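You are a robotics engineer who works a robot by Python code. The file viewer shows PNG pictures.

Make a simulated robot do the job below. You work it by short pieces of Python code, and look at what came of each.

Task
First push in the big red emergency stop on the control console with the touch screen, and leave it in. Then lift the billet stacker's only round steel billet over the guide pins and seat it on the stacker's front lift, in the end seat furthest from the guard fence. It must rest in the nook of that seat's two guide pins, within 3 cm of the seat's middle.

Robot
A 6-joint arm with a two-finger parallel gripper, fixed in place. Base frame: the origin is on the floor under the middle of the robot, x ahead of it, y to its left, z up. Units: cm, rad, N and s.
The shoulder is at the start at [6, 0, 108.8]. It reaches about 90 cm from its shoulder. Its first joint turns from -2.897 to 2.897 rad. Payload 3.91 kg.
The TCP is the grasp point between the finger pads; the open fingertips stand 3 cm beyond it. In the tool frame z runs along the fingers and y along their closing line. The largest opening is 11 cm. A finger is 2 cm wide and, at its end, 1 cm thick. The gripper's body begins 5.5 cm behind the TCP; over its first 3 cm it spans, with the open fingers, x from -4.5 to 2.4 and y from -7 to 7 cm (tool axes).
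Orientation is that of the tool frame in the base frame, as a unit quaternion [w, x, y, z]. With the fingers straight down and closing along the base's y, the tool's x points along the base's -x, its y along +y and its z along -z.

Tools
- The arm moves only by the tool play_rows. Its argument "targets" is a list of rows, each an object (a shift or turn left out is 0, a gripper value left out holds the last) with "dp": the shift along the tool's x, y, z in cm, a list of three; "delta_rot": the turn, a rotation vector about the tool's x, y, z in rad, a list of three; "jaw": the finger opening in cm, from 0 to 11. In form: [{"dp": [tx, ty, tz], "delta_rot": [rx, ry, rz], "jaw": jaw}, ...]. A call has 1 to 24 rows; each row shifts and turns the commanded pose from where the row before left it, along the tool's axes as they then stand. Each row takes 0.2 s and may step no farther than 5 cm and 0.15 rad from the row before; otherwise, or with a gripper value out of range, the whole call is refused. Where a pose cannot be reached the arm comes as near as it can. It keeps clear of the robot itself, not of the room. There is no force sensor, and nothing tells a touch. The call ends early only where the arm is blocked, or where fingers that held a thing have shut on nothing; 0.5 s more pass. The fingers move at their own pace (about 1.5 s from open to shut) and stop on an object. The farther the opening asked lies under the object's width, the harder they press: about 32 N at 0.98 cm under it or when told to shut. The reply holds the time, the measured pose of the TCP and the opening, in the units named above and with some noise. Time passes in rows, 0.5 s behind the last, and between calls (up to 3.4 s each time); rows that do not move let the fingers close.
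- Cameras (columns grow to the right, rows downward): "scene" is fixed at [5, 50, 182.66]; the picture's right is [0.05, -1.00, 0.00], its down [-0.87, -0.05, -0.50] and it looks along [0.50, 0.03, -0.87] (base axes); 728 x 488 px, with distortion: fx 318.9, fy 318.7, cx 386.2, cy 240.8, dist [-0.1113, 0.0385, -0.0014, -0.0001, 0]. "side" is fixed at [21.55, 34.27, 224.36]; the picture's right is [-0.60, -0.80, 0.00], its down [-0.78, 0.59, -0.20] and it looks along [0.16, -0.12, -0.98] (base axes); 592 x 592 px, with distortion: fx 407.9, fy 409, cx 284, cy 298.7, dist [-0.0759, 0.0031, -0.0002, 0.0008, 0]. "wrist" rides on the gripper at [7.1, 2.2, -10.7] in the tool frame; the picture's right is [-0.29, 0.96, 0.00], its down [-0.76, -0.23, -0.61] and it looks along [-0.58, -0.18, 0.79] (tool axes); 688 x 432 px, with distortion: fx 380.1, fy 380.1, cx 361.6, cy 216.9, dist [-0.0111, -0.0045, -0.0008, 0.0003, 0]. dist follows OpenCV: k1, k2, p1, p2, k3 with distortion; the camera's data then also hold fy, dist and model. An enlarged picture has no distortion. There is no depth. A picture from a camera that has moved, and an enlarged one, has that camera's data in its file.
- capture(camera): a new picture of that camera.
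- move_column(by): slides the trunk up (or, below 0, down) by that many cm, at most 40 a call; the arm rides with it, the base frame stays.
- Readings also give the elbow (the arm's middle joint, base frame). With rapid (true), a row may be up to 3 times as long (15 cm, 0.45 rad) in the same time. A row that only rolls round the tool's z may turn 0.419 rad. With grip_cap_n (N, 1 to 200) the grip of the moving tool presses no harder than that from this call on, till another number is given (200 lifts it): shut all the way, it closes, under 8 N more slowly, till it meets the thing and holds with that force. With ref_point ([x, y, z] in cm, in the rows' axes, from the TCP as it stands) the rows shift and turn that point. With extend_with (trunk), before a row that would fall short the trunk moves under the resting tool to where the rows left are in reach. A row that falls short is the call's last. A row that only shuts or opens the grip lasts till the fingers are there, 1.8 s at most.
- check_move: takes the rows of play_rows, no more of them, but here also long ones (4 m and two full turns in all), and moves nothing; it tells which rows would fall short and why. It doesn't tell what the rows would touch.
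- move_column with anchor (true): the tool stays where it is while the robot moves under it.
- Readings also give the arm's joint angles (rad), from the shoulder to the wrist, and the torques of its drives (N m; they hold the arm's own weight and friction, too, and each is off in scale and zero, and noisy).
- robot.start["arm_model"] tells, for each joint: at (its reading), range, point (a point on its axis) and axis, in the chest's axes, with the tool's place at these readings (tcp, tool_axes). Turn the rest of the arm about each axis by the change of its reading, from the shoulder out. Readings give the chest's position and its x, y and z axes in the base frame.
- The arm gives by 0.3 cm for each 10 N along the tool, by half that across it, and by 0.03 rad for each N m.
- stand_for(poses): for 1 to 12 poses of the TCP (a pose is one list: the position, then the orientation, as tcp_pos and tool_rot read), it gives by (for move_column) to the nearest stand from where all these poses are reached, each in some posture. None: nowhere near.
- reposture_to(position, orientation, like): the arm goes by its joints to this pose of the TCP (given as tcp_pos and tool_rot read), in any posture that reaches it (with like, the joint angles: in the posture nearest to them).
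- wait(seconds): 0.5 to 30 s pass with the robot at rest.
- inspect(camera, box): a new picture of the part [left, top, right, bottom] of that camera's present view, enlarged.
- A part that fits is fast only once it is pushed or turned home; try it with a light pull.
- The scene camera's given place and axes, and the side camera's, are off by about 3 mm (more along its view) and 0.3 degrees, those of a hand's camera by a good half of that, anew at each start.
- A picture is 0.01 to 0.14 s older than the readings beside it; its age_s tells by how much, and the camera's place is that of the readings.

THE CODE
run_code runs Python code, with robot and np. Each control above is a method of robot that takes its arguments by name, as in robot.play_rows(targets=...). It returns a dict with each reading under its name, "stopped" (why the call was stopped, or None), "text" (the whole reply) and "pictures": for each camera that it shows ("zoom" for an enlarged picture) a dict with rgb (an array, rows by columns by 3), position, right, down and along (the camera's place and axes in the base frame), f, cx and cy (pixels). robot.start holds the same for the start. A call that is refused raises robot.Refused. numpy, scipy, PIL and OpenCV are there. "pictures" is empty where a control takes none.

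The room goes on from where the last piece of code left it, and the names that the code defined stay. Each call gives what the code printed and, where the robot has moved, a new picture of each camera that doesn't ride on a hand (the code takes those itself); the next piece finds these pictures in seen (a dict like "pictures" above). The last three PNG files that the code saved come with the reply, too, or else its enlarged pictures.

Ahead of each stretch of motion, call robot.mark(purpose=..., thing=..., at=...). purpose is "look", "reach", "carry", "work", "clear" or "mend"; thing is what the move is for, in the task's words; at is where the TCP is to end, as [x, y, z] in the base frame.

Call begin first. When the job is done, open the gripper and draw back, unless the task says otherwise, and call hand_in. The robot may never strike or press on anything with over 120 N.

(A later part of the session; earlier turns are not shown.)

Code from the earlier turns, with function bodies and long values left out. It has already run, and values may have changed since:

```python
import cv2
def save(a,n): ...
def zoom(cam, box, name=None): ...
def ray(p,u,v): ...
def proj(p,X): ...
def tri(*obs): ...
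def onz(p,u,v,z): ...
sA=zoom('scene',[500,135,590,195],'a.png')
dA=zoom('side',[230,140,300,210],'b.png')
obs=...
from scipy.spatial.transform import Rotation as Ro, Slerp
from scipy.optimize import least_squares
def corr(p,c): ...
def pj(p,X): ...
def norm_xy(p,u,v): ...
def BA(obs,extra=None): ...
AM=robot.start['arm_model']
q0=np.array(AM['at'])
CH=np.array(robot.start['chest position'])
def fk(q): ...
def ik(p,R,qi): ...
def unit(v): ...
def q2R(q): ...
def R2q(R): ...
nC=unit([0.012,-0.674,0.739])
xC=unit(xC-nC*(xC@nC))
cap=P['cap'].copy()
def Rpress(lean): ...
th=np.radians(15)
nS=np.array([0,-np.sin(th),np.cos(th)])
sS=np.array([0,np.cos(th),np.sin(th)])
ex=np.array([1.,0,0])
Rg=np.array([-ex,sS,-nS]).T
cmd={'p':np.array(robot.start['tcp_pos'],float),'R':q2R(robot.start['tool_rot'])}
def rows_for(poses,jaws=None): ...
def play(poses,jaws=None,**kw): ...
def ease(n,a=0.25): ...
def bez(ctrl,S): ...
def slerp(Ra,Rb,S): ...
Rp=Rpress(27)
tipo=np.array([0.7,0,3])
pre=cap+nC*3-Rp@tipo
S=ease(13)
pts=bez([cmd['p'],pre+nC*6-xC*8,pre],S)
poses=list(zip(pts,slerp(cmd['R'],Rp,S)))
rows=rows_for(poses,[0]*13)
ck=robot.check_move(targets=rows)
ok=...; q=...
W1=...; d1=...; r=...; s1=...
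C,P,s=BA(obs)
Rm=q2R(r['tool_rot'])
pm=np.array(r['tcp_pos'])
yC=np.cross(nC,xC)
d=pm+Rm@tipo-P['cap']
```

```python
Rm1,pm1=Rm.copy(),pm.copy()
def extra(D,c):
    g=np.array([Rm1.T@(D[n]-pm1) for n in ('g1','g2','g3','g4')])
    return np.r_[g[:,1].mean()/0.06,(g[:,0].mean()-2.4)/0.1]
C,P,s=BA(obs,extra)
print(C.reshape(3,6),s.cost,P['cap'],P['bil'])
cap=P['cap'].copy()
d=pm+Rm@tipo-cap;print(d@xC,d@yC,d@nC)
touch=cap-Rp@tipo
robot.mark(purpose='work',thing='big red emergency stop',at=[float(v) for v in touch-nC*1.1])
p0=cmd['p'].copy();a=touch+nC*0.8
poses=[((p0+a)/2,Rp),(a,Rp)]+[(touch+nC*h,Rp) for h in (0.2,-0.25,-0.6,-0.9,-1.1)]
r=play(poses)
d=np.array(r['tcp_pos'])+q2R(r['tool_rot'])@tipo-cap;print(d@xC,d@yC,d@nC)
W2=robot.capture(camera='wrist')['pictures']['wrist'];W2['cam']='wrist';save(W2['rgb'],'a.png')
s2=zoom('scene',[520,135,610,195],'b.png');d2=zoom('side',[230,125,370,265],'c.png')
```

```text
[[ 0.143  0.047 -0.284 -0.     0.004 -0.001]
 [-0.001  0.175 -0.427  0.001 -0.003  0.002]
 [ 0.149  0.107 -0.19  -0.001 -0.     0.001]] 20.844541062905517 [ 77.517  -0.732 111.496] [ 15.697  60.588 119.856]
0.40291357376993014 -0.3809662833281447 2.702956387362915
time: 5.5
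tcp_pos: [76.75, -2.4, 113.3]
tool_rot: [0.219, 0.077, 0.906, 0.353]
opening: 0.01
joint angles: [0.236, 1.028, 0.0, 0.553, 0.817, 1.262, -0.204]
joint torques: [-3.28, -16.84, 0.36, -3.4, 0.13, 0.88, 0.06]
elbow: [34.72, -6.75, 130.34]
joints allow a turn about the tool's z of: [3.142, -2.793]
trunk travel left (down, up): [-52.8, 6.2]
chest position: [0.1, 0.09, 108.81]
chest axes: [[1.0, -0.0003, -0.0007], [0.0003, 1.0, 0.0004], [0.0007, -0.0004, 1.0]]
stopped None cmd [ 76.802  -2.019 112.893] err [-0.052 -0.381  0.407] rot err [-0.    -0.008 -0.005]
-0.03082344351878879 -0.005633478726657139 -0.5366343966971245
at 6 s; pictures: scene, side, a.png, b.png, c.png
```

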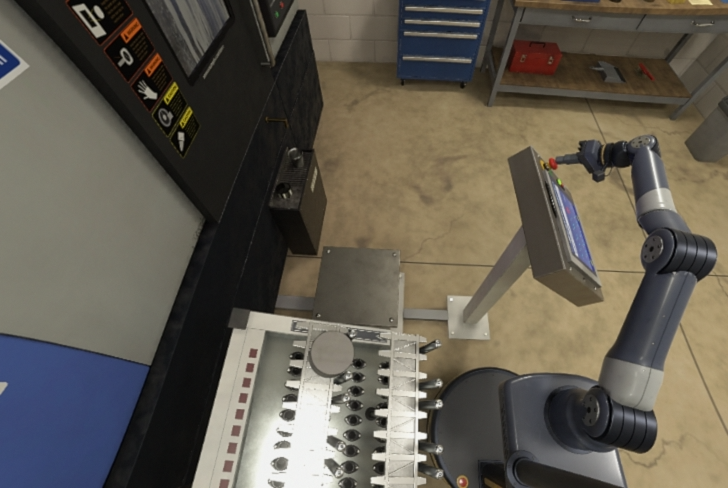

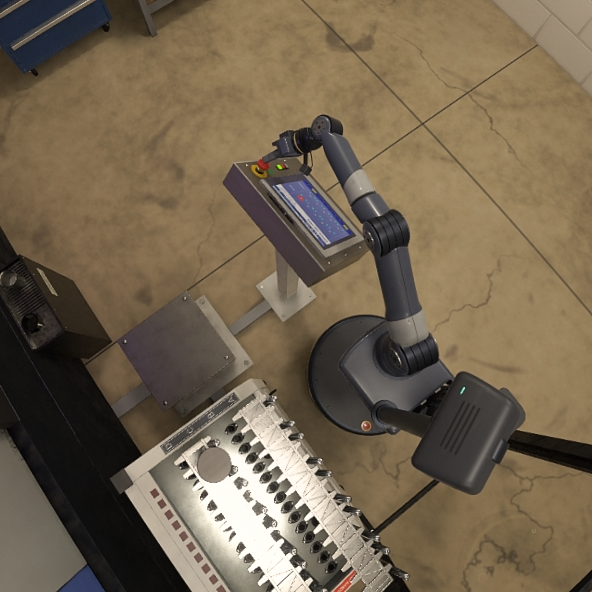

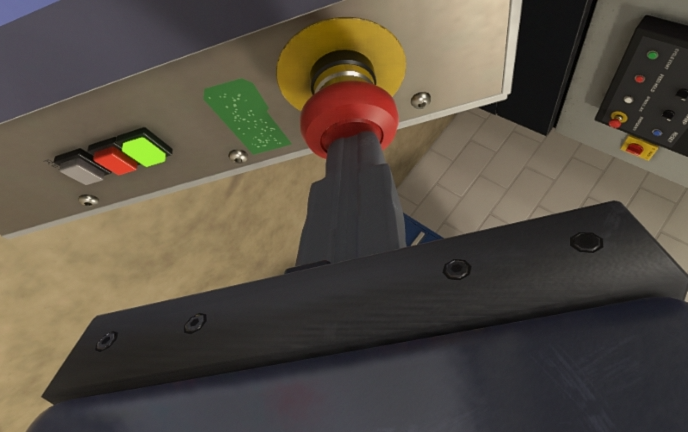

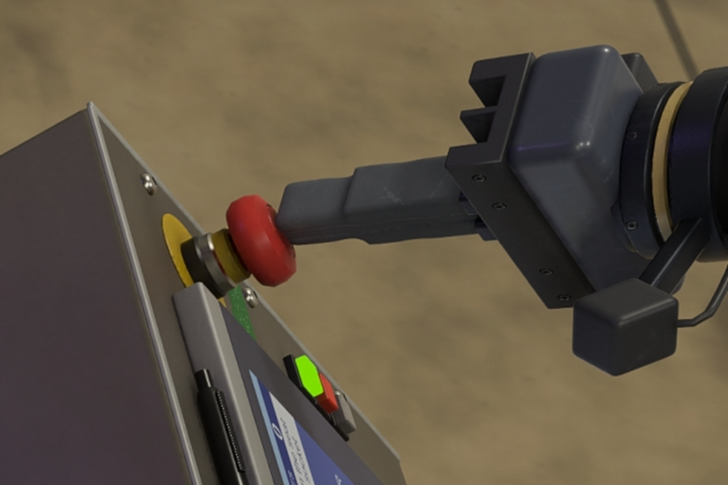

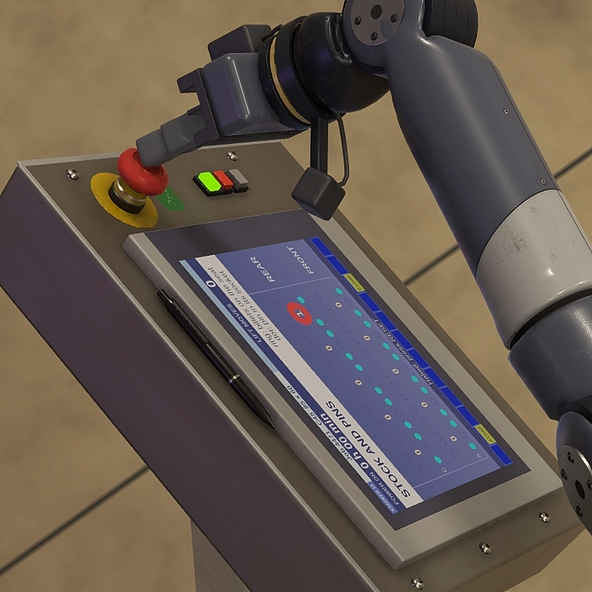

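```python
def redc(p,box):
    a=p['rgb'].astype(int);m=(a[...,0]>a[...,1]*2.0)&(a[...,0]>60);mm=np.zeros_like(m);mm[box[1]:box[3],box[0]:box[2]]=1;m&=mm
    ys,xs=np.nonzero(m);top=ys<ys.min()+6;bot=ys>ys.max()-6
    return xs[top].mean(),ys.min(),xs[bot].mean(),ys.max()
print(redc(s1,(200,170,330,300)),redc(s2,(200,170,330,300)),proj(corr(s1,C),[cap,cap-nC]))
robot.mark(purpose='work',thing='big red emergency stop',at=[float(v) for v in touch-nC*1.55])
r=play([(touch-nC*1.35,Rp),(touch-nC*1.55,Rp)])
d=np.array(r['tcp_pos'])+q2R(r['tool_rot'])@tipo-cap;print(d@xC,d@yC,d@nC)
s3=zoom('scene',[520,135,610,195],'b.png');print(redc(s3,(200,170,330,300)))
```

```text
(np.float64(264.5811965811966), np.int64(188), np.float64(287.51960784313724), np.int64(277)) (np.float64(250.14), np.int64(195), np.float64(273.17808219178085), np.int64(285)) [[295.753 223.895]
 [271.228 236.055]]
time: 6.1
tcp_pos: [76.73, -2.4, 113.29]
tool_rot: [0.222, 0.078, 0.906, 0.352]
opening: 0.01
joint angles: [0.234, 1.023, 0.0, 0.564, 0.819, 1.25, -0.209]
joint torques: [-7.01, -13.83, 0.44, -1.6, 0.11, 1.65, 0.05]
elbow: [34.92, -6.87, 130.48]
joints allow a turn about the tool's z of: [3.142, -2.793]
trunk travel left (down, up): [-52.8, 6.2]
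chest position: [0.07, 0.05, 108.81]
chest axes: [[1.0, -0.0004, -0.0005], [0.0004, 1.0, 0.0008], [0.0005, -0.0008, 1.0]]
stopped None cmd [ 76.796  -1.716 112.561] err [-0.066 -0.684  0.729] rot err [-0.002 -0.013 -0.009]
-0.03203482622154018 -0.017955521518861893 -0.5393731617819181
(np.float64(250.27450980392157), np.int64(195), np.float64(273.46315789473687), np.int64(284))
at 6 s; pictures: scene, side, b.png
```

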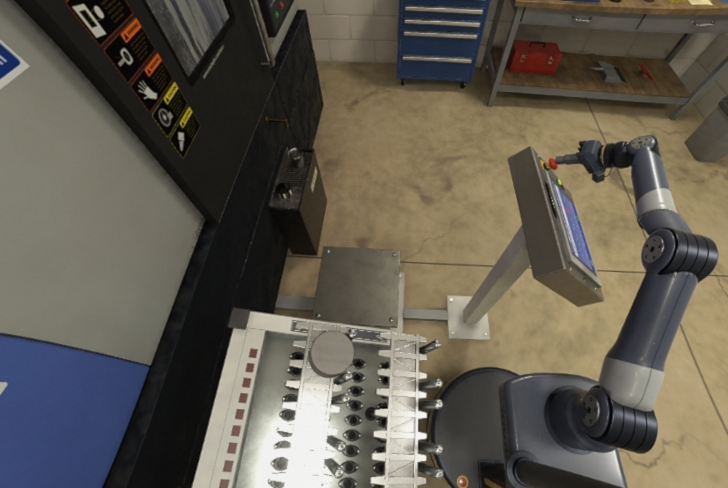

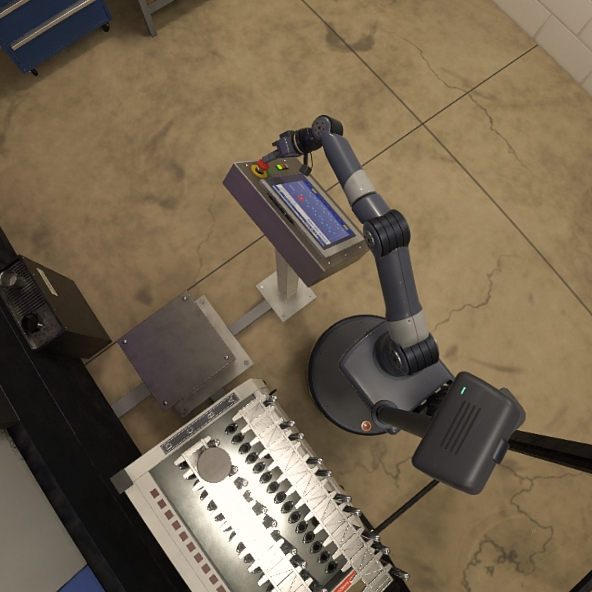

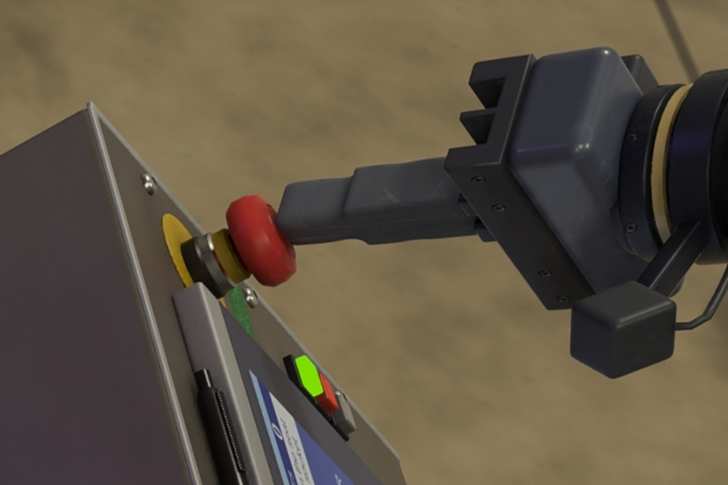

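```python
back=touch+nC*3.5-xC*0.5
robot.mark(purpose='clear',thing='big red emergency stop',at=[float(v) for v in back])
r=play([(touch-nC*0.6,Rp),(touch+nC*1.2,Rp),(back,Rp)])
s4=zoom('scene',[520,135,610,195],'b.png');print(redc(s4,(200,170,330,300)))
z=zoom('side',[270,165,365,260]);save(np.rot90(z['rgb'],-1),'c.png')
bil=P['bil'].copy();preg=bil+nS*8
S=ease(24,0.17);pts=bez([cmd['p'],[67,-7,131],[38,50,135],preg],S);poses=list(zip(pts,slerp(cmd['R'],Rg,S)))
jaws=[0]*6+[11]*18
rows=rows_for(poses,jaws)
print(max(np.linalg.norm(r['dp']) for r in rows),max(np.linalg.norm(r['delta_rot']) for r in rows))
print(robot.check_move(targets=rows)['text'])
q=r['joint angles']
for p,R in poses:
    q,e=ik(p,R,q);print(p,q,round(e,2),p+R@[0,0,3])
```

```text
time: 7.2
tcp_pos: [76.4, -5.08, 116.13]
tool_rot: [0.214, 0.077, 0.907, 0.353]
opening: 0.01
joint angles: [0.279, 1.04, 0.0, 0.44, 0.805, 1.368, -0.159]
joint torques: [0.4, -23.03, 0.38, -7.47, 0.82, -0.31, 0.07]
elbow: [34.5, -8.14, 129.92]
joints allow a turn about the tool's z of: [3.142, -2.793]
trunk travel left (down, up): [-52.8, 6.2]
chest position: [0.03, 0.09, 108.71]
chest axes: [[1.0, 0.0002, -0.0013], [-0.0002, 1.0, -0.0001], [0.0013, 0.0001, 1.0]]
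stopped None cmd [ 76.357  -5.128 116.292] err [ 0.043  0.048 -0.162] rot err [ 0.     0.001 -0.001]
(np.float64(250.42307692307693), np.int64(195), np.float64(273.2739726027397), np.int64(285))
4.674582749614922 0.03323243627985235
every row is in reach
[ 76.04   -5.168 116.775] [ 0.282  1.036  0.     0.432  0.801  1.385 -0.151] 0.0 [ 77.362  -3.347 114.792]
[ 75.021  -5.045 118.158] [ 0.282  0.995  0.     0.462  0.789  1.4   -0.143] 0.0 [ 76.32   -3.236 116.148]
[ 73.195  -4.168 120.179] [ 0.273  0.919  0.     0.533  0.77   1.409 -0.133] 0.0 [ 74.457  -2.38  118.128]
[ 70.608  -2.08  122.418] [ 0.245  0.813  0.     0.642  0.741  1.405 -0.115] 0.0 [ 71.817  -0.323 120.308]
[ 67.677   0.966 124.396] [ 0.198  0.701  0.     0.756  0.703  1.392 -0.082] 0.0 [ 68.823   2.684 122.221]
[ 64.825   4.333 125.935] [ 0.138  0.604  0.     0.852  0.662  1.377 -0.034] 0.0 [ 65.908   6.011 123.696]
[ 62.028   7.868 127.169] [0.068 0.52  0.    0.93  0.617 1.363 0.027] 0.0 [ 63.046   9.504 124.869]
[ 59.264  11.5   128.176] [-0.013  0.448  0.     0.99   0.569  1.352  0.102] 0.0 [ 60.216  13.091 125.817]
[ 56.513  15.189 129.001] [-0.103  0.389  0.     1.034  0.516  1.344  0.188] 0.0 [ 57.4    16.732 126.586]
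[ 53.763  18.908 129.674] [-0.203  0.343  0.     1.064  0.46   1.341  0.284] 0.0 [ 54.582  20.403 127.205]
[ 51.     22.64  130.214] [-0.31   0.311  0.     1.078  0.403  1.342  0.389] 0.0 [ 51.752  24.084 127.694]
[ 48.213  26.369 130.634] [-0.422  0.293  0.     1.078  0.344  1.35   0.498] 0.0 [ 48.897  27.761 128.065]
[ 45.391  30.083 130.939] [-0.537  0.289  0.     1.064  0.288  1.363  0.61 ] 0.0 [ 46.007  31.42  128.325]
[ 42.521  33.768 131.134] [-0.651  0.299  0.     1.037  0.234  1.384  0.721] 0.0 [ 43.069  35.048 128.477]
[ 39.591  37.409 131.218] [-0.764  0.323  0.     0.997  0.187  1.41   0.828] 0.0 [ 40.07   38.632 128.521]
[ 36.584  40.989 131.187] [-0.871  0.359  0.     0.944  0.146  1.442  0.929] 0.0 [ 36.995  42.151 128.452]
[ 33.483  44.483 131.032] [-0.973  0.406  0.     0.879  0.113  1.479  1.023] 0.0 [ 33.824  45.584 128.262]
[ 30.264  47.859 130.738] [-1.068  0.463  0.     0.803  0.087  1.521  1.111] 0.0 [ 30.536  48.897 127.936]
[ 26.896  51.067 130.283] [-1.157  0.527  0.     0.718  0.069  1.566  1.191] 0.0 [ 27.099  52.041 127.453]
[ 23.345  54.029 129.634] [-1.24   0.596  0.     0.628  0.056  1.612  1.266] 0.0 [ 23.479  54.937 126.778]
[ 20.119  56.274 128.884] [-1.307  0.654  0.     0.555  0.05   1.649  1.327] 0.0 [ 20.195  57.126 126.008]
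[ 17.699  57.634 128.213] [-1.354  0.692  0.     0.512  0.048  1.669  1.369] 0.0 [ 17.732  58.444 125.325]
[ 16.2    58.318 127.748] [-1.381  0.711  0.     0.493  0.047  1.678  1.393] 0.0 [ 16.209  59.102 124.853]
[ 15.697  58.518 127.583] [-1.39   0.716  0.     0.489  0.047  1.68   1.401] 0.0 [ 15.697  59.294 124.686]
at 7 s; pictures: scene, side, b.png, c.png
```

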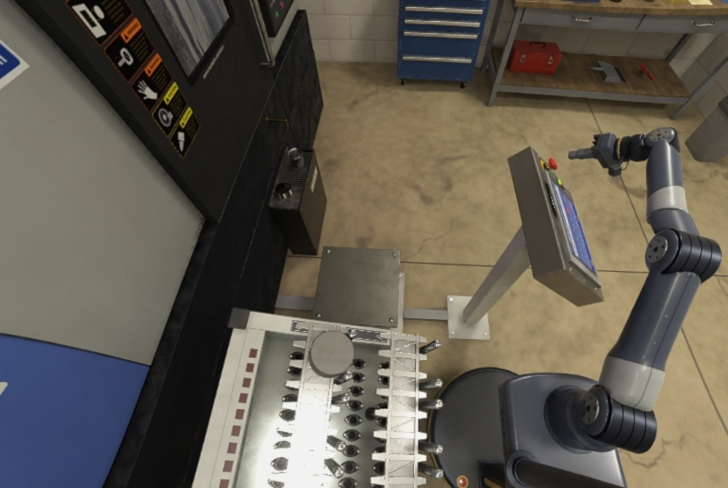

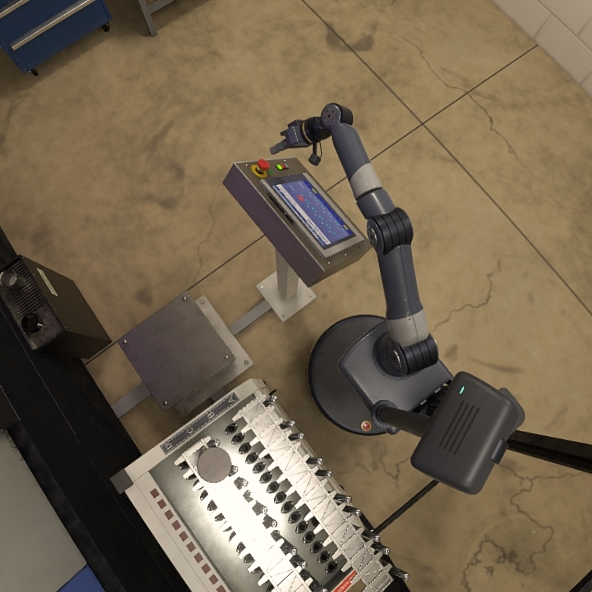

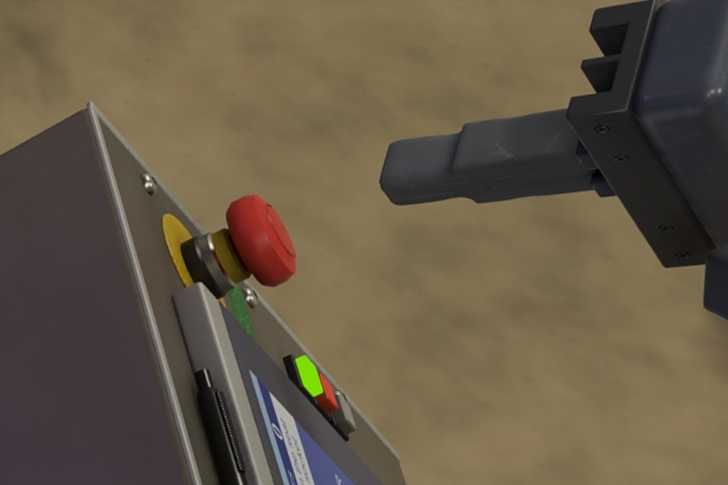

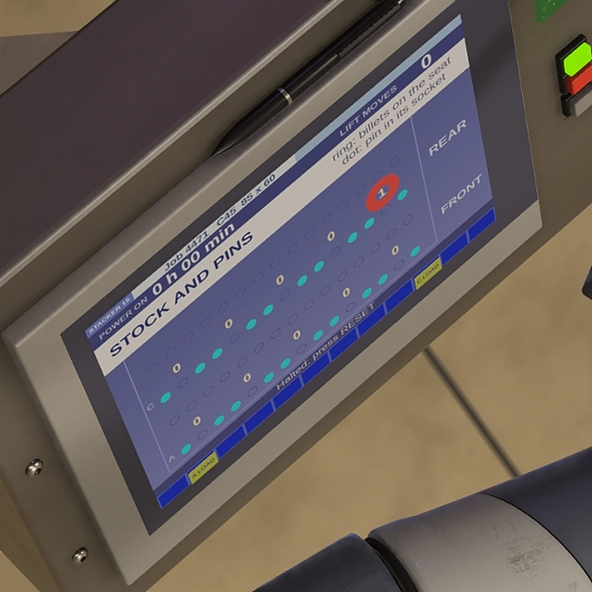

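```python
robot.mark(purpose='reach',thing='round steel billet',at=[float(v) for v in preg])
r=play(poses,jaws)
W3=robot.capture(camera='wrist')['pictures']['wrist'];W3['cam']='wrist';save(W3['rgb'],'a.png')
r3=r
print(proj(corr(W3,C),[bil,P['rp1'],P['rp2'],P['fp1'],P['fp2']]))
s5=zoom('scene',[260,300,470,440],'b.png');d5=zoom('side',[160,390,320,550],'c.png')
```

```text
time: 13.3
tcp_pos: [15.83, 58.4, 127.57]
tool_rot: [0.001, 0.002, 0.991, 0.132]
opening: 10.98
joint angles: [-1.389, 0.7, 0.0, 0.515, 0.045, 1.665, 1.401]
joint torques: [1.23, -17.98, 0.41, -7.86, 0.07, -0.19, 0.09]
elbow: [9.9, 20.99, 138.35]
joints allow a turn about the tool's z of: [1.571, -4.363]
trunk travel left (down, up): [-52.8, 6.2]
chest position: [0.02, 0.26, 108.73]
chest axes: [[1.0, 0.0, 0.0001], [0.0, 1.0, -0.0017], [-0.0001, 0.0017, 1.0]]
stopped None cmd [ 15.697  58.518 127.583] err [ 0.133 -0.118 -0.013] rot err [ 0.003 -0.001 -0.004]
[[359.848 106.055]
 [323.556 192.708]
 [261.896  53.439]
 [ 66.013 258.836]
 [-38.78  158.385]]
at 13 s; pictures: scene, side, a.png, b.png, c.png
```

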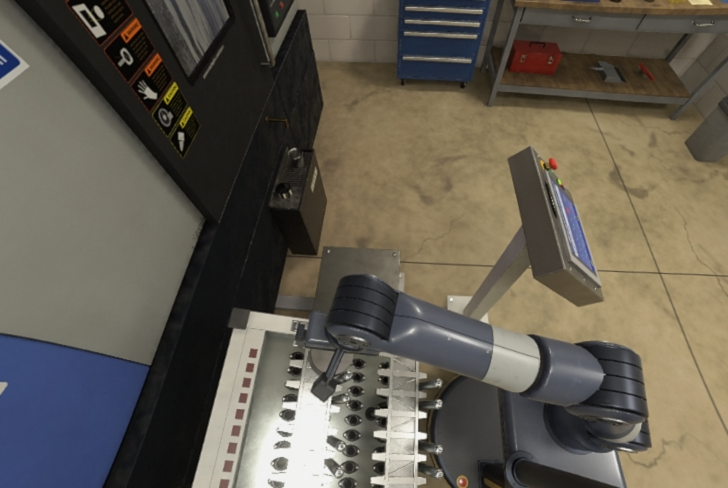

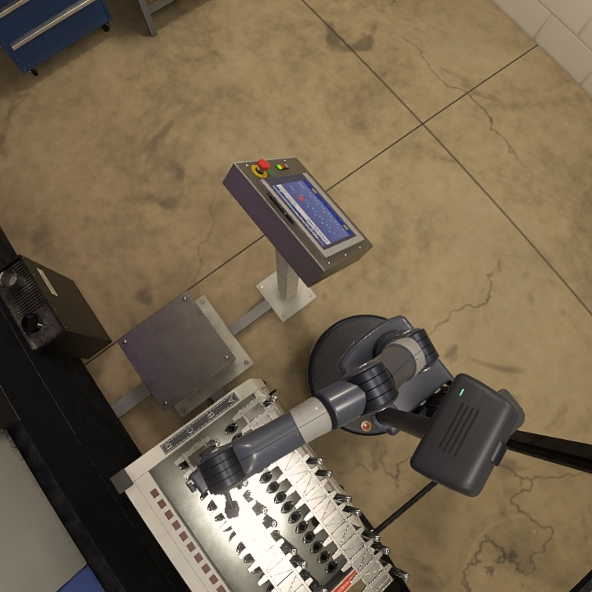

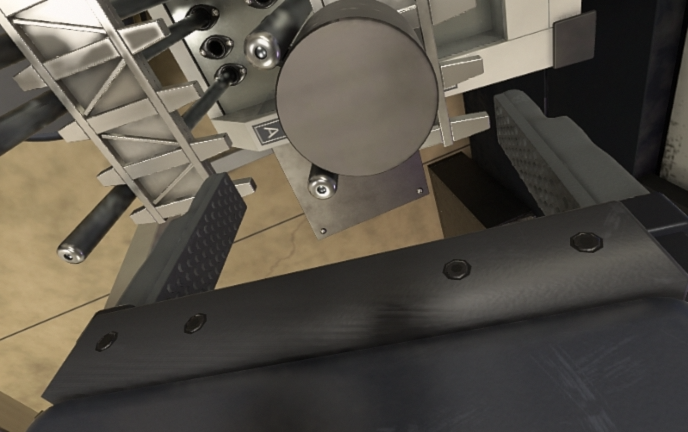

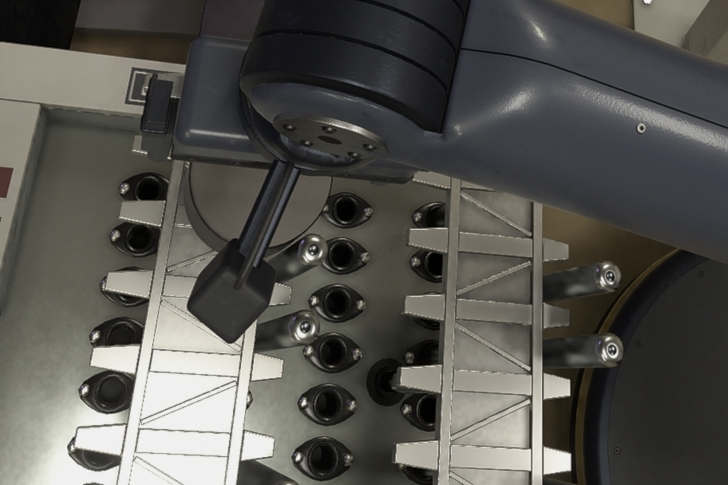

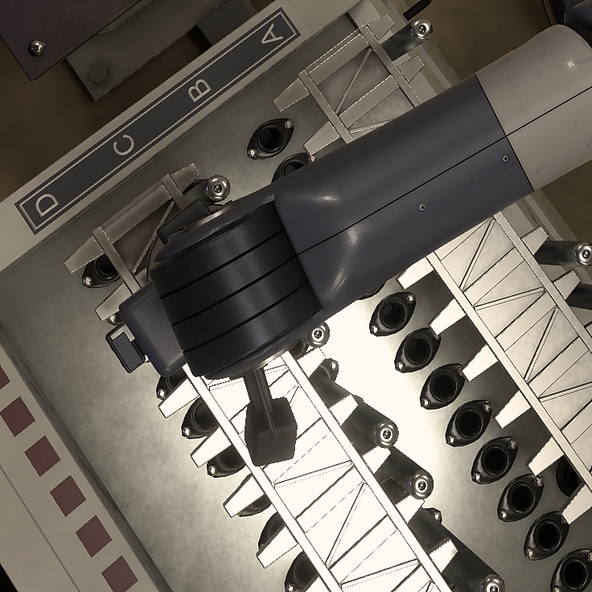

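```python
w3a=zoom('wrist',[200,0,534,210],'a.png');w3b=zoom('wrist',[0,90,300,278],'b.png');w3a['cam']=w3b['cam']='wrist'
print(w3a['position'],w3b['position'],W3['position'])
```

```text
[  8.62  57.71 138.39] [  8.62  57.71 138.39] [  8.62  57.71 138.39]
at 13 s; pictures: a.png, b.png
```

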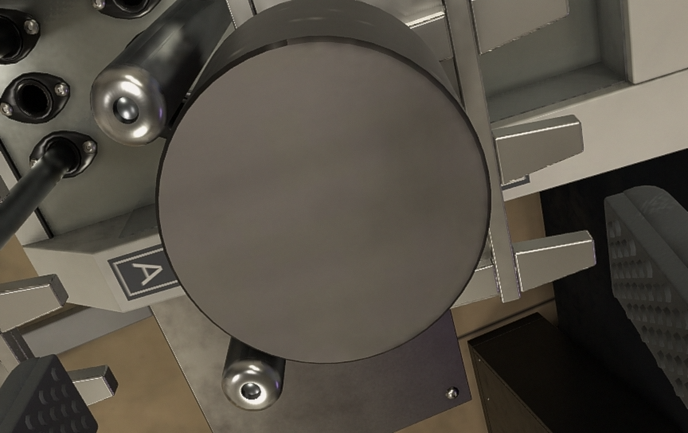

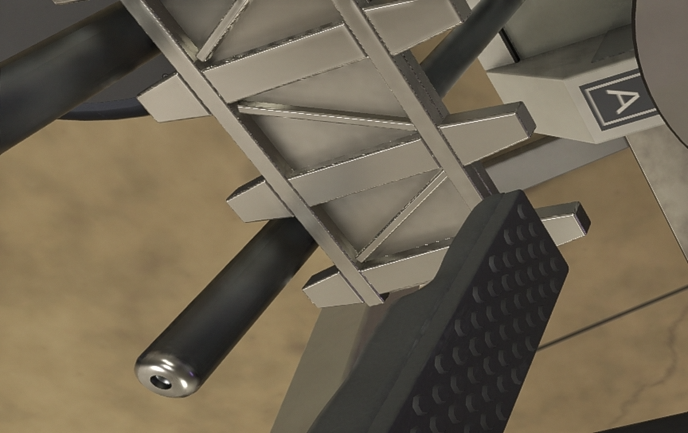

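```python
obs['rp1'].append((w3a,251,392));obs['rp2'].append((w3a,125,109));obs['fp1'].append((w3b,160.5,382))
obs['rA'].append((w3a,520.5,299));obs['fA'].append((w3b,369,306));obs['fT2'].append((w3b,226,201));obs['fT3'].append((w3b,137,98))
obs['rU'].append((w3a,584,152));obs['fU2'].append((w3b,529,138))
obs['t1'].append((w3a,452,394));obs['t2'].append((W3,323,231))
C,P,s=BA(obs,extra)
print(C.reshape(3,6),s.cost)
def sc(X): X=X-P['rp2'];return np.array([X@ex,X@sS,X@nS])
for n in ['rp1','rp2','rp3','fp1','fp2','fp3','bil','fA','fB','fT2','fT3','fU2','fU3','rA','rB','rU']:
    print(n,P[n],sc(P[n]),[np.round(proj(corr(p,C),P[n])[0]-[u,v],1) for p,u,v in obs[n]])
from scipy.ndimage import map_coordinates,gaussian_filter
def circ(c,rad,n=72):
    a=np.linspace(0,2*np.pi,n,endpoint=False);return c+rad*(np.cos(a)[:,None]*ex+np.sin(a)[:,None]*sS)
def onplane(p,u,v,X0,n):
    o,d=ray(p,u,v);return o+d*((X0-o)@n)/(d@n)
rim=[(158,205),(489,195),(325,363),(320,39),(200,88),(440,84),(210,320),(440,319),(171,143),(472,270)]
w=corr(w3a,C)
for h in (-0.2,0,0.2):
    Q=np.array([sc(onplane(w,u,v,P['bil']+nS*h,nS)) for u,v in rim])
    f=least_squares(lambda x:np.hypot(Q[:,0]-x[0],Q[:,1]-x[1])-x[2],[4,3,4]);print(h,f.x,Q[0,2],f.fun)
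im=w3a['rgb'].copy()
for u,v in proj(w,circ(P['bil'],4.2)): cv2.circle(im,(int(round(u)),int(round(v))),1,(0,255,0),-1)
for u,v in proj(w,circ(P['bil']-6*nS,4.25)): cv2.circle(im,(int(round(u)),int(round(v))),1,(255,0,0),-1)
save(im,'a.png')
```

```text
[[ 0.152  0.175 -0.085  0.001  0.005 -0.002]
 [-0.029  0.162 -0.152  0.002 -0.002  0.001]
 [ 0.142  0.148 -0.198 -0.001 -0.002  0.001]] 28.93713230464065
rp1 [ 19.862  56.986 119.125] [8.028 0.006 0.014] [array([0.1, 0.4]), array([-0.4, -0.8]), array([0.5, 0.1])]
rp2 [ 11.834  56.984 119.11 ] [0. 0. 0.] [array([-0. ,  0.4]), array([1.6, 0.6]), array([0.8, 1.1])]
rp3 [  7.867  57.006 119.117] [-3.967  0.023  0.002] [array([0.1, 0.1]), array([-0.5,  0. ])]
fp1 [ 19.783  39.252 114.437] [  7.949 -18.337   0.076] [array([-0.1, -0.2]), array([0.4, 0.3]), array([-0.2, -0.1])]
fp2 [ 11.829  39.291 114.444] [ -0.005 -18.297   0.073] [array([-0.,  0.]), array([ 0.1, -0.1])]
fp3 [  7.833  39.23  114.447] [ -4.001 -18.356   0.091] [array([-0.2, -0.1]), array([ 0.9, -0.2])]
bil [ 15.789  60.496 119.429] [ 3.955  3.475 -0.601] [array([-0.3, -0.1]), array([ 1.1, -0.3])]
fA [ 22.788  42.805 108.693] [ 10.954 -16.391  -6.392] [array([-0.3,  0.3]), array([-0.3, -0.9]), array([-0.3,  0.4])]
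fB [ 22.839  49.182 110.059] [11.005 -9.878 -6.723] [array([0.4, 0.2]), array([-1.9,  0.1])]
fT2 [ 17.346  41.051 108.261] [  5.512 -18.198  -6.355] [array([-0.1, -0.4]), array([0.7, 0.3]), array([-0.2, -0.5])]
fT3 [ 13.392  41.012 108.225] [  1.558 -18.244  -6.38 ] [array([-0.6, -0.3]), array([ 1.1, -0.8]), array([-0.7, -0.4])]
fU2 [ 18.278  51.721 111.176] [ 6.444 -7.136 -6.301] [array([-0. ,  0.4]), array([-1.1, -0.5]), array([-0.2,  0.4])]
fU3 [ 14.323  51.749 110.874] [ 2.489 -7.188 -6.6  ] [array([0.1, 0.1]), array([-0.5,  0. ])]
rA [ 22.727  66.832 115.254] [10.893  8.515 -6.274] [array([ 0.6, -0.5]), array([-1.1,  3.8]), array([-0.5, -0.6])]
rB [ 22.8    60.566 113.6  ] [10.966  2.034 -6.249] [array([-0.1, -0.1]), array([ 0.5, -0.1])]
rU [ 18.283  69.476 115.904] [ 6.449 11.237 -6.33 ] [array([0.4, 0.1]), array([-0.9,  0. ]), array([ 0.4, -0.3])]
-0.2 [4.129 3.41  4.259] -0.8009636026232894 [-0.014 -0.011 -0.004 -0.005  0.054  0.031  0.029  0.041 -0.065 -0.056]
0 [4.054 3.435 4.216] -0.6009636026232804 [-0.014 -0.011 -0.004 -0.005  0.054  0.03   0.029  0.041 -0.064 -0.055]
0.2 [3.979 3.46  4.172] -0.40096360262327146 [-0.014 -0.011 -0.004 -0.005  0.053  0.03   0.029  0.04  -0.064 -0.055]
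at 13 s; pictures: a.png
```

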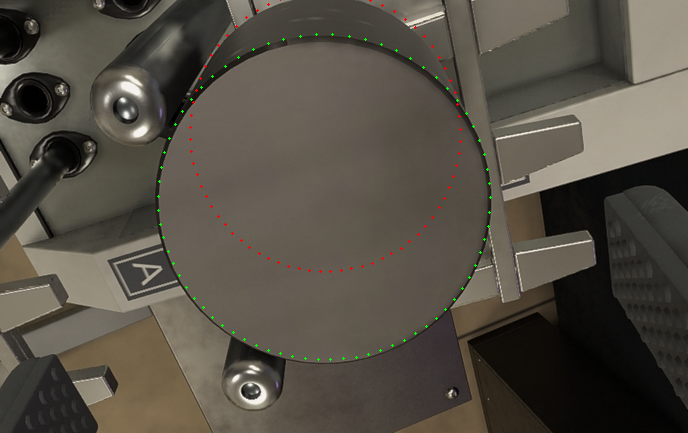

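```python
O=P['rp2'].copy()
def st(x,s_,n): return O+x*ex+s_*sS+n*nS
def sc(X): X=np.array(X)-O;return np.array([X@ex,X@sS,X@nS])
g=st(4.0,3.45,-2.4)
robot.mark(purpose='reach',thing='round steel billet',at=[float(v) for v in g])
S=ease(7,0.35);p0=cmd['p'].copy()
poses=[(p0+(g-p0)*t,Rg) for t in S]+[(g,Rg)]
r=play(poses,[11]*7+[0]);print(sc(r['tcp_pos']))
W4=robot.capture(camera='wrist')['pictures']['wrist'];W4['cam']='wrist';save(W4['rgb'],'a.png');r4=r
```

```text
time: 16.1
tcp_pos: [15.93, 60.84, 117.84]
tool_rot: [0.001, 0.001, 0.991, 0.13]
opening: 8.49
joint angles: [-1.395, 0.742, 0.0, 0.738, 0.044, 1.401, 1.395]
joint torques: [1.45, -18.99, 0.64, -6.57, 0.18, 0.1, 0.04]
elbow: [9.83, 21.74, 137.38]
joints allow a turn about the tool's z of: [1.571, -4.363]
trunk travel left (down, up): [-52.8, 6.2]
chest position: [0.02, 0.28, 108.73]
chest axes: [[1.0, 0.0, 0.0001], [0.0, 1.0, -0.0019], [-0.0001, 0.0019, 1.0]]
stopped None cmd [ 15.834  60.937 117.684] err [ 0.096 -0.097  0.156] rot err [-0.001 -0.002 -0.002]
[ 4.096  3.396 -2.224]
at 16 s; pictures: scene, side, a.png
```

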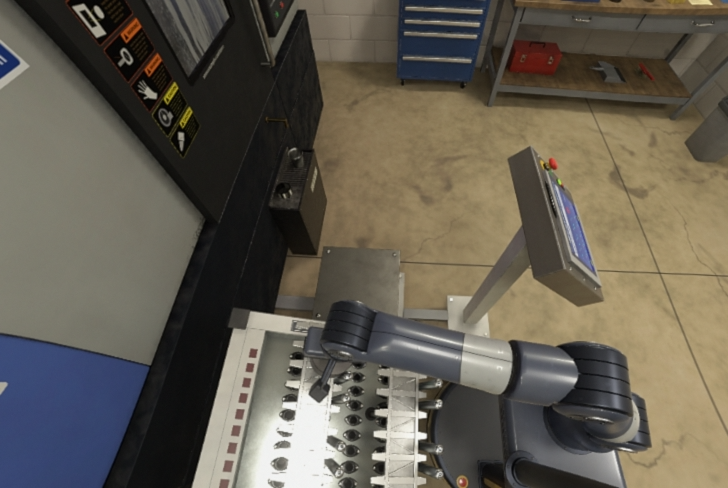

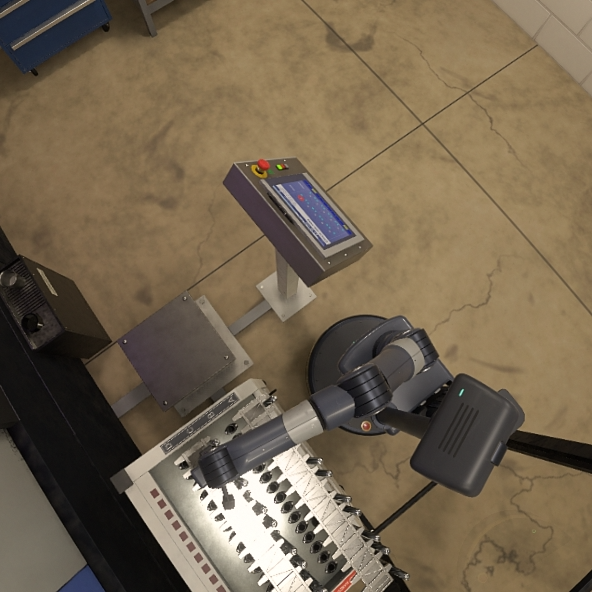

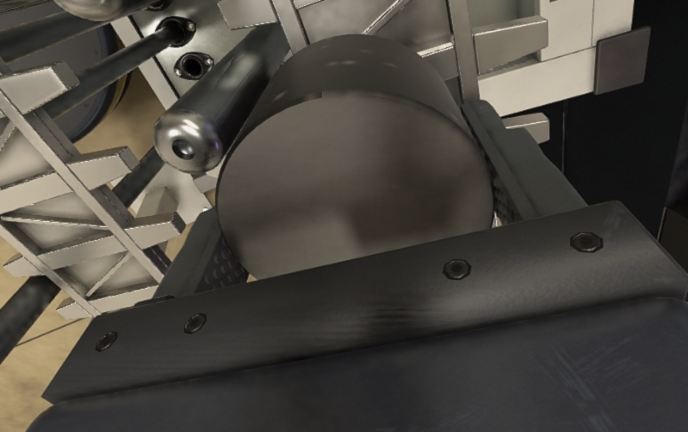

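```python
top=st(4.0,4.1,7.0)
robot.mark(purpose='carry',thing='round steel billet',at=[float(v) for v in top])
poses=[(st(4.0,s_,n),Rg) for s_,n in [(3.5,-2.0),(3.65,-1.4),(3.85,-0.6),(4.0,0.5),(4.1,1.8),(4.1,3.2),(4.1,4.6),(4.1,5.8),(4.1,6.6),(4.1,7.0)]]
r=play(poses);print(sc(r['tcp_pos']));r5=r
W5=robot.capture(camera='wrist')['pictures']['wrist'];W5['cam']='wrist';save(W5['rgb'],'a.png')
s6=zoom('scene',[260,300,470,440],'b.png')
```

```text
time: 18.4
tcp_pos: [15.86, 59.24, 126.99]
tool_rot: [0.003, 0.002, 0.992, 0.127]
opening: 8.5
joint angles: [-1.389, 0.726, 0.0, 0.487, 0.042, 1.674, 1.401]
joint torques: [0.9, -34.14, 0.44, -17.7, 0.26, -1.73, 0.15]
elbow: [10.02, 21.79, 137.98]
joints allow a turn about the tool's z of: [1.571, -4.363]
trunk travel left (down, up): [-52.8, 6.2]
chest position: [0.06, 0.36, 108.68]
chest axes: [[1.0, 0.0, -0.0003], [0.0, 1.0, -0.0031], [0.0003, 0.0031, 1.0]]
stopped None cmd [ 15.834  59.132 126.932] err [0.026 0.108 0.058] rot err [-0.007 -0.005 -0.005]
[4.026 4.219 7.028]
at 18 s; pictures: scene, side, a.png, b.png
```

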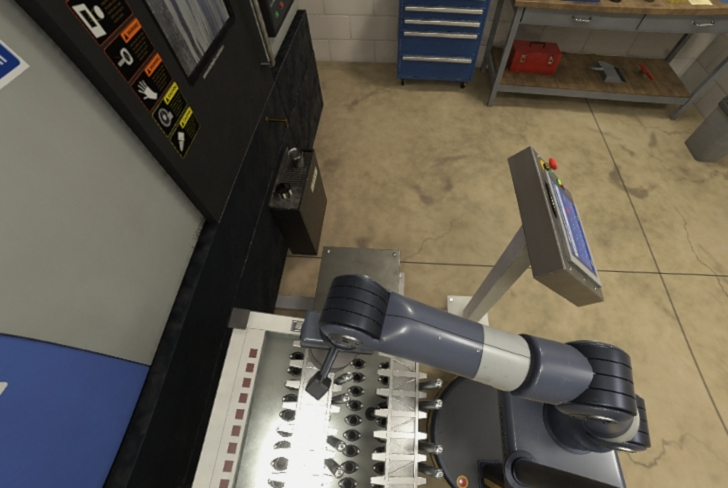

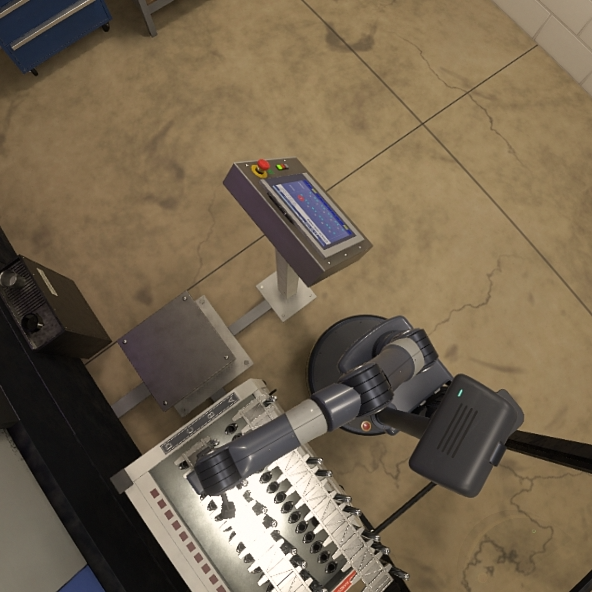

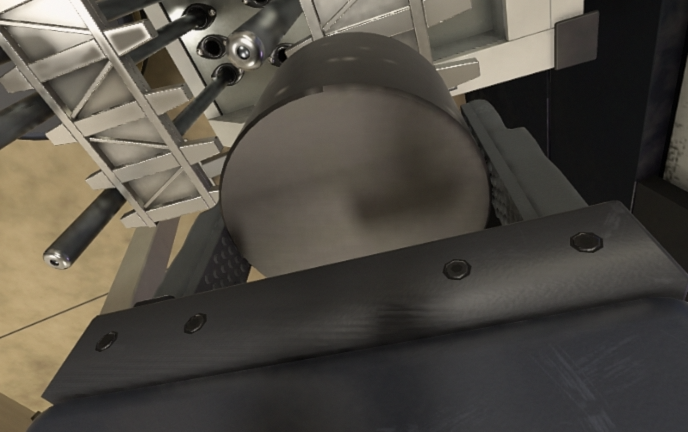

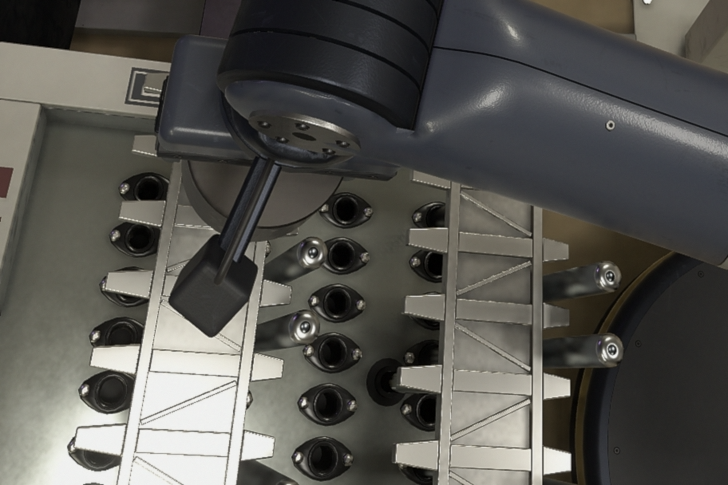

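```python
def shift(A,B,box=(290,70,420,115)):
    a=cv2.cvtColor(A,cv2.COLOR_RGB2GRAY);b=cv2.cvtColor(B,cv2.COLOR_RGB2GRAY)
    t=a[box[1]:box[3],box[0]:box[2]];m=cv2.matchTemplate(b[box[1]-30:box[3]+30,box[0]-30:box[2]+30],t,cv2.TM_CCOEFF_NORMED)
    _,v,_,l=cv2.minMaxLoc(m);return l[0]-30,l[1]-30,round(v,2)
c=robot.capture(camera='wrist');W6=c['pictures']['wrist'];sh=shift(W5['rgb'],W6['rgb']);print(c['text'][:100],shift(W4['rgb'],W5['rgb']),sh)
sF=3.42-18.32
if abs(sh[1])<=4 and sh[2]>0.7:
    hover=st(3.97,sF+0.6,-0.4)
    robot.mark(purpose='carry',thing='round steel billet',at=[float(v) for v in hover])
    wp=[(3.7,7.05),(2.6,7.1),(0.9,7.1),(-1.2,7.1),(-3.5,7.1),(-5.8,7.05),(-8.1,6.9),(-10.2,6.5),(-12.0,5.7),(-13.3,4.5),(-14.0,3.0),(-14.25,1.5),(sF+0.6,0.3),(sF+0.6,-0.4)]
    r=play([(st(3.97,a,b),Rg) for a,b in wp]);print(sc(r['tcp_pos']));r7=r
    W7=robot.capture(camera='wrist')['pictures']['wrist'];W7['cam']='wrist';save(W7['rgb'],'a.png');print(shift(W5['rgb'],W7['rgb']),proj(corr(W7,C),[P['fp2']]),proj(corr(W4,C),[P['rp2']]))
    s7=zoom('scene',[340,305,475,395],'b.png');d7=zoom('side',[215,375,315,475],'c.png')
else: save(W6['rgb'],'a.png')
```

```text
taken (1, -5, 0.98) (0, 0, 1.0)
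time: 21.7
tcp_pos: [15.74, 43.24, 114.98]
tool_rot: [0.003, 0.002, 0.992, 0.128]
opening: 8.5
joint angles: [-1.321, 0.265, 0.0, 1.508, 0.065, 1.117, 1.304]
joint torques: [0.72, -22.24, 0.52, -17.78, 0.37, -1.58, 0.16]
elbow: [7.49, 6.69, 144.74]
joints allow a turn about the tool's z of: [1.571, -4.189]
trunk travel left (down, up): [-52.8, 6.2]
chest position: [0.16, 0.22, 108.61]
chest axes: [[1.0, 0.0, -0.0003], [0.0, 1.0, -0.0023], [0.0003, 0.0023, 1.0]]
stopped None cmd [ 15.804  43.274 115.022] err [-0.064 -0.034 -0.042] rot err [-0.005 -0.005 -0.005]
[  3.906 -14.344  -0.432]
(-12, -3, 0.86) [[192.272 133.465]] [[185.003 152.462]]
at 22 s; pictures: scene, side, a.png, b.png, c.png
```

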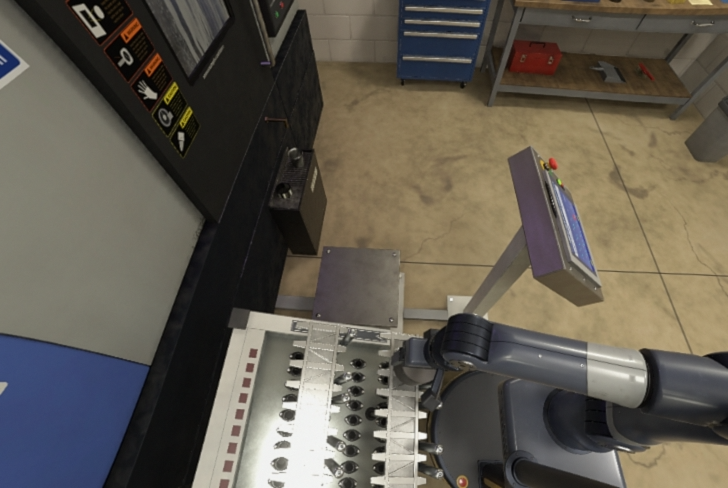

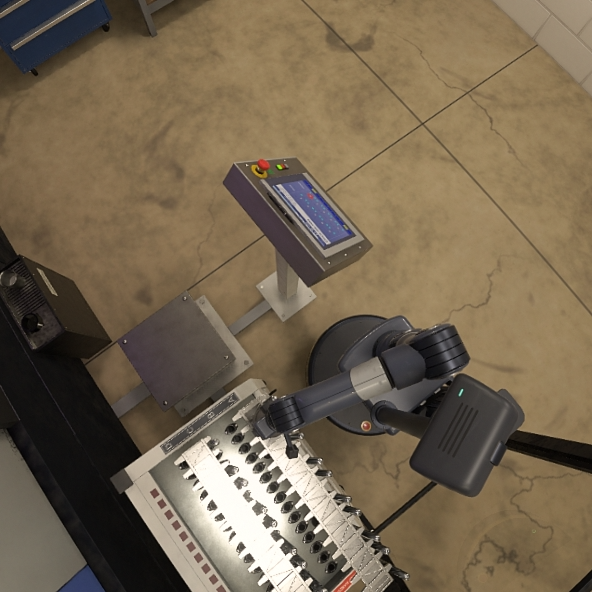

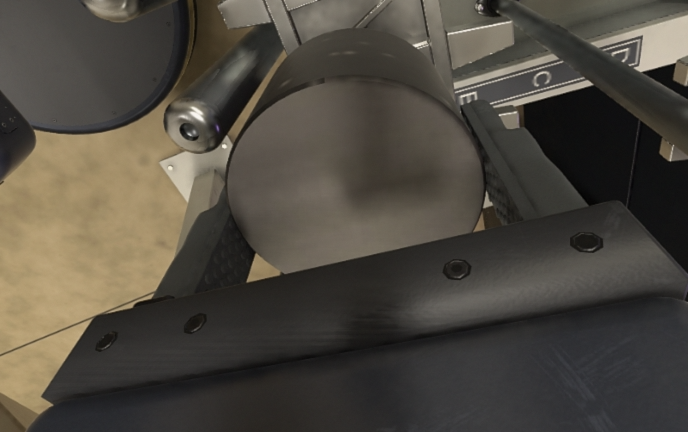

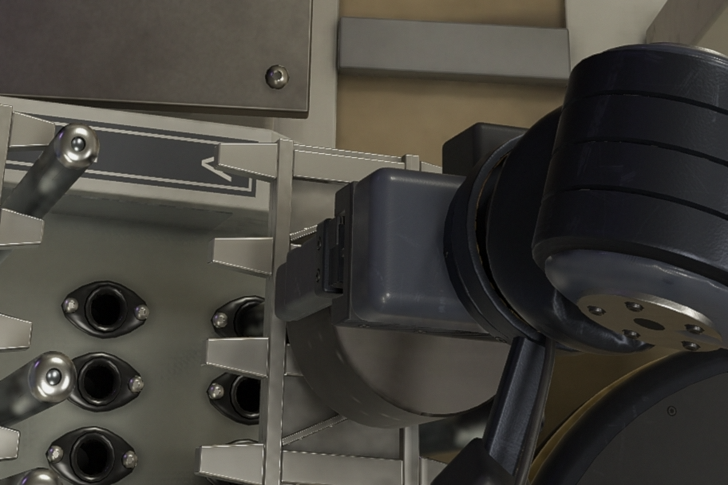

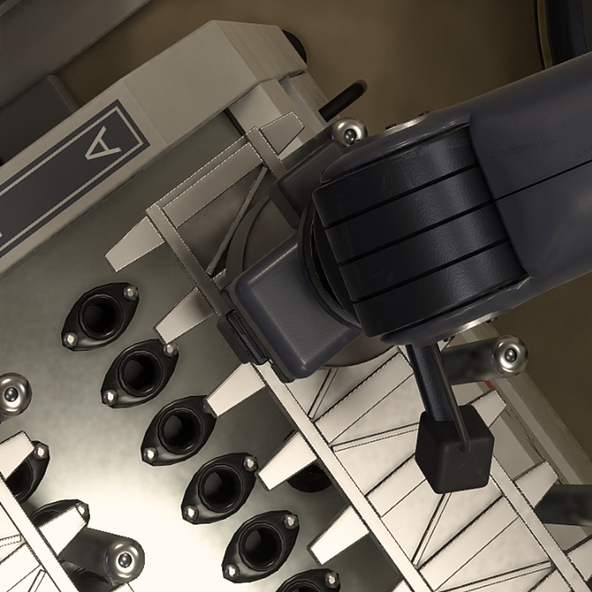

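```python
def fit_top(W,r,c0,name=None,arange=(-100,100)):
    w=corr(W,C);Rm=q2R(r['tool_rot']);pm=np.array(r['tcp_pos'])
    gimg=gaussian_filter(cv2.cvtColor(W['rgb'],cv2.COLOR_RGB2GRAY).astype(float),0.8)
    return w,Rm,pm
def fitrim(W,r,rim,pin,rad=4.2):
    w=corr(W,C);Rm=q2R(r['tool_rot']);pm=np.array(r['tcp_pos'])
    def f(x):
        Q=np.array([Rm.T@(onplane(w,u,v,pm+Rm[:,2]*x[2],Rm[:,2])-pm) for u,v in rim]);return np.hypot(Q[:,0]-x[0],Q[:,1]-x[1])-rad
    s=least_squares(f,[0,0,-1.5]);X=pm+Rm@s.x
    print('tool',s.x,'stacker',sc(X),'res',s.fun,'pin',sc(onplane(w,*pin,O+nS*0.03,nS)))
    return X
fitrim(W4,r4,[(216.5,205),(494,200),(355,90),(250,276),(252,130),(458,125)],(183,149))
fitrim(W5,r5,[(221,197),(489.5,193),(355,85),(265,276),(256,122),(455,120)],(242,50))
fitrim(W7,r7,[(226,185),(485,181),(355,76),(282,273),(258,113),(452,110)],(189,131))
def crop(W): return cv2.resize(W['rgb'][10:290,140:560],None,fx=2,fy=2,interpolation=cv2.INTER_CUBIC)
save(np.vstack([crop(W4),crop(W7)]),'a.png')
```

```text
tool [ 0.171 -0.057 -1.849] stacker [ 3.921  3.341 -0.376] res [-0.016 -0.048  0.033  0.032 -0.048  0.045] pin [-0.111  0.027  0.03 ]
tool [ 0.087 -0.132 -1.287] stacker [3.93  4.096 8.315] res [-0.008 -0.034  0.016  0.019 -0.029  0.035] pin [-0.435  0.017  0.03 ]
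tool [ 0.16  -0.02  -0.841] stacker [  3.74  -14.36    0.408] res [-0.014 -0.037  0.007  0.019 -0.016  0.04 ] pin [ -0.089 -18.372   0.03 ]
at 22 s; pictures: a.png
```

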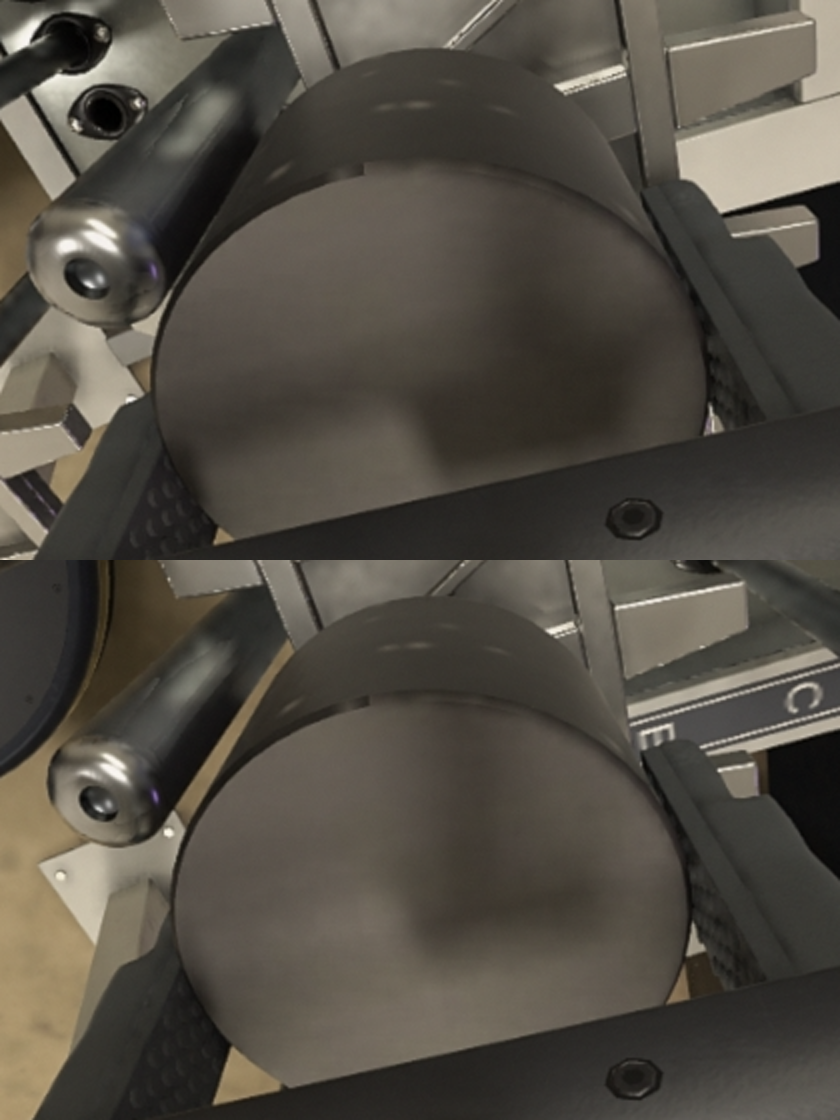

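```python
h=sc(cmd['p']);seat=st(h[0]+0.15,h[1]-0.75,h[2]-1.1)
robot.mark(purpose='carry',thing='round steel billet',at=[float(v) for v in seat])
poses=[(st(h[0]+a,h[1]+b,h[2]+c),Rg) for a,b,c in [(0.1,-0.35,-0.15),(0.15,-0.65,-0.4),(0.15,-0.75,-0.75),(0.15,-0.75,-1.1)]]
r=play(poses);print(sc(r['tcp_pos']));r8=r
W8=robot.capture(camera='wrist')['pictures']['wrist'];W8['cam']='wrist';save(np.vstack([crop(W4),crop(W8)]),'a.png');save(W8['rgb'],'b.png')
z=zoom('side',[270,165,365,260]);save(np.rot90(z['rgb'],-1),'c.png')
```

```text
time: 22.8
tcp_pos: [16.01, 42.72, 114.12]
tool_rot: [0.002, 0.001, 0.991, 0.131]
opening: 8.48
joint angles: [-1.309, 0.262, 0.0, 1.541, 0.072, 1.084, 1.286]
joint torques: [1.55, -16.22, 0.27, -13.64, -0.39, -0.93, 0.18]
elbow: [7.85, 6.36, 144.5]
joints allow a turn about the tool's z of: [1.745, -4.189]
trunk travel left (down, up): [-52.8, 6.2]
chest position: [-0.19, 0.22, 108.81]
chest axes: [[1.0, 0.0001, 0.0002], [-0.0001, 1.0, -0.0015], [-0.0002, 0.0015, 1.0]]
stopped None cmd [ 15.954  42.835 113.765] err [ 0.056 -0.115  0.355] rot err [ 0.001 -0.004 -0.003]
[  4.176 -15.069  -1.128]
at 23 s; pictures: scene, side, a.png, b.png, c.png
```

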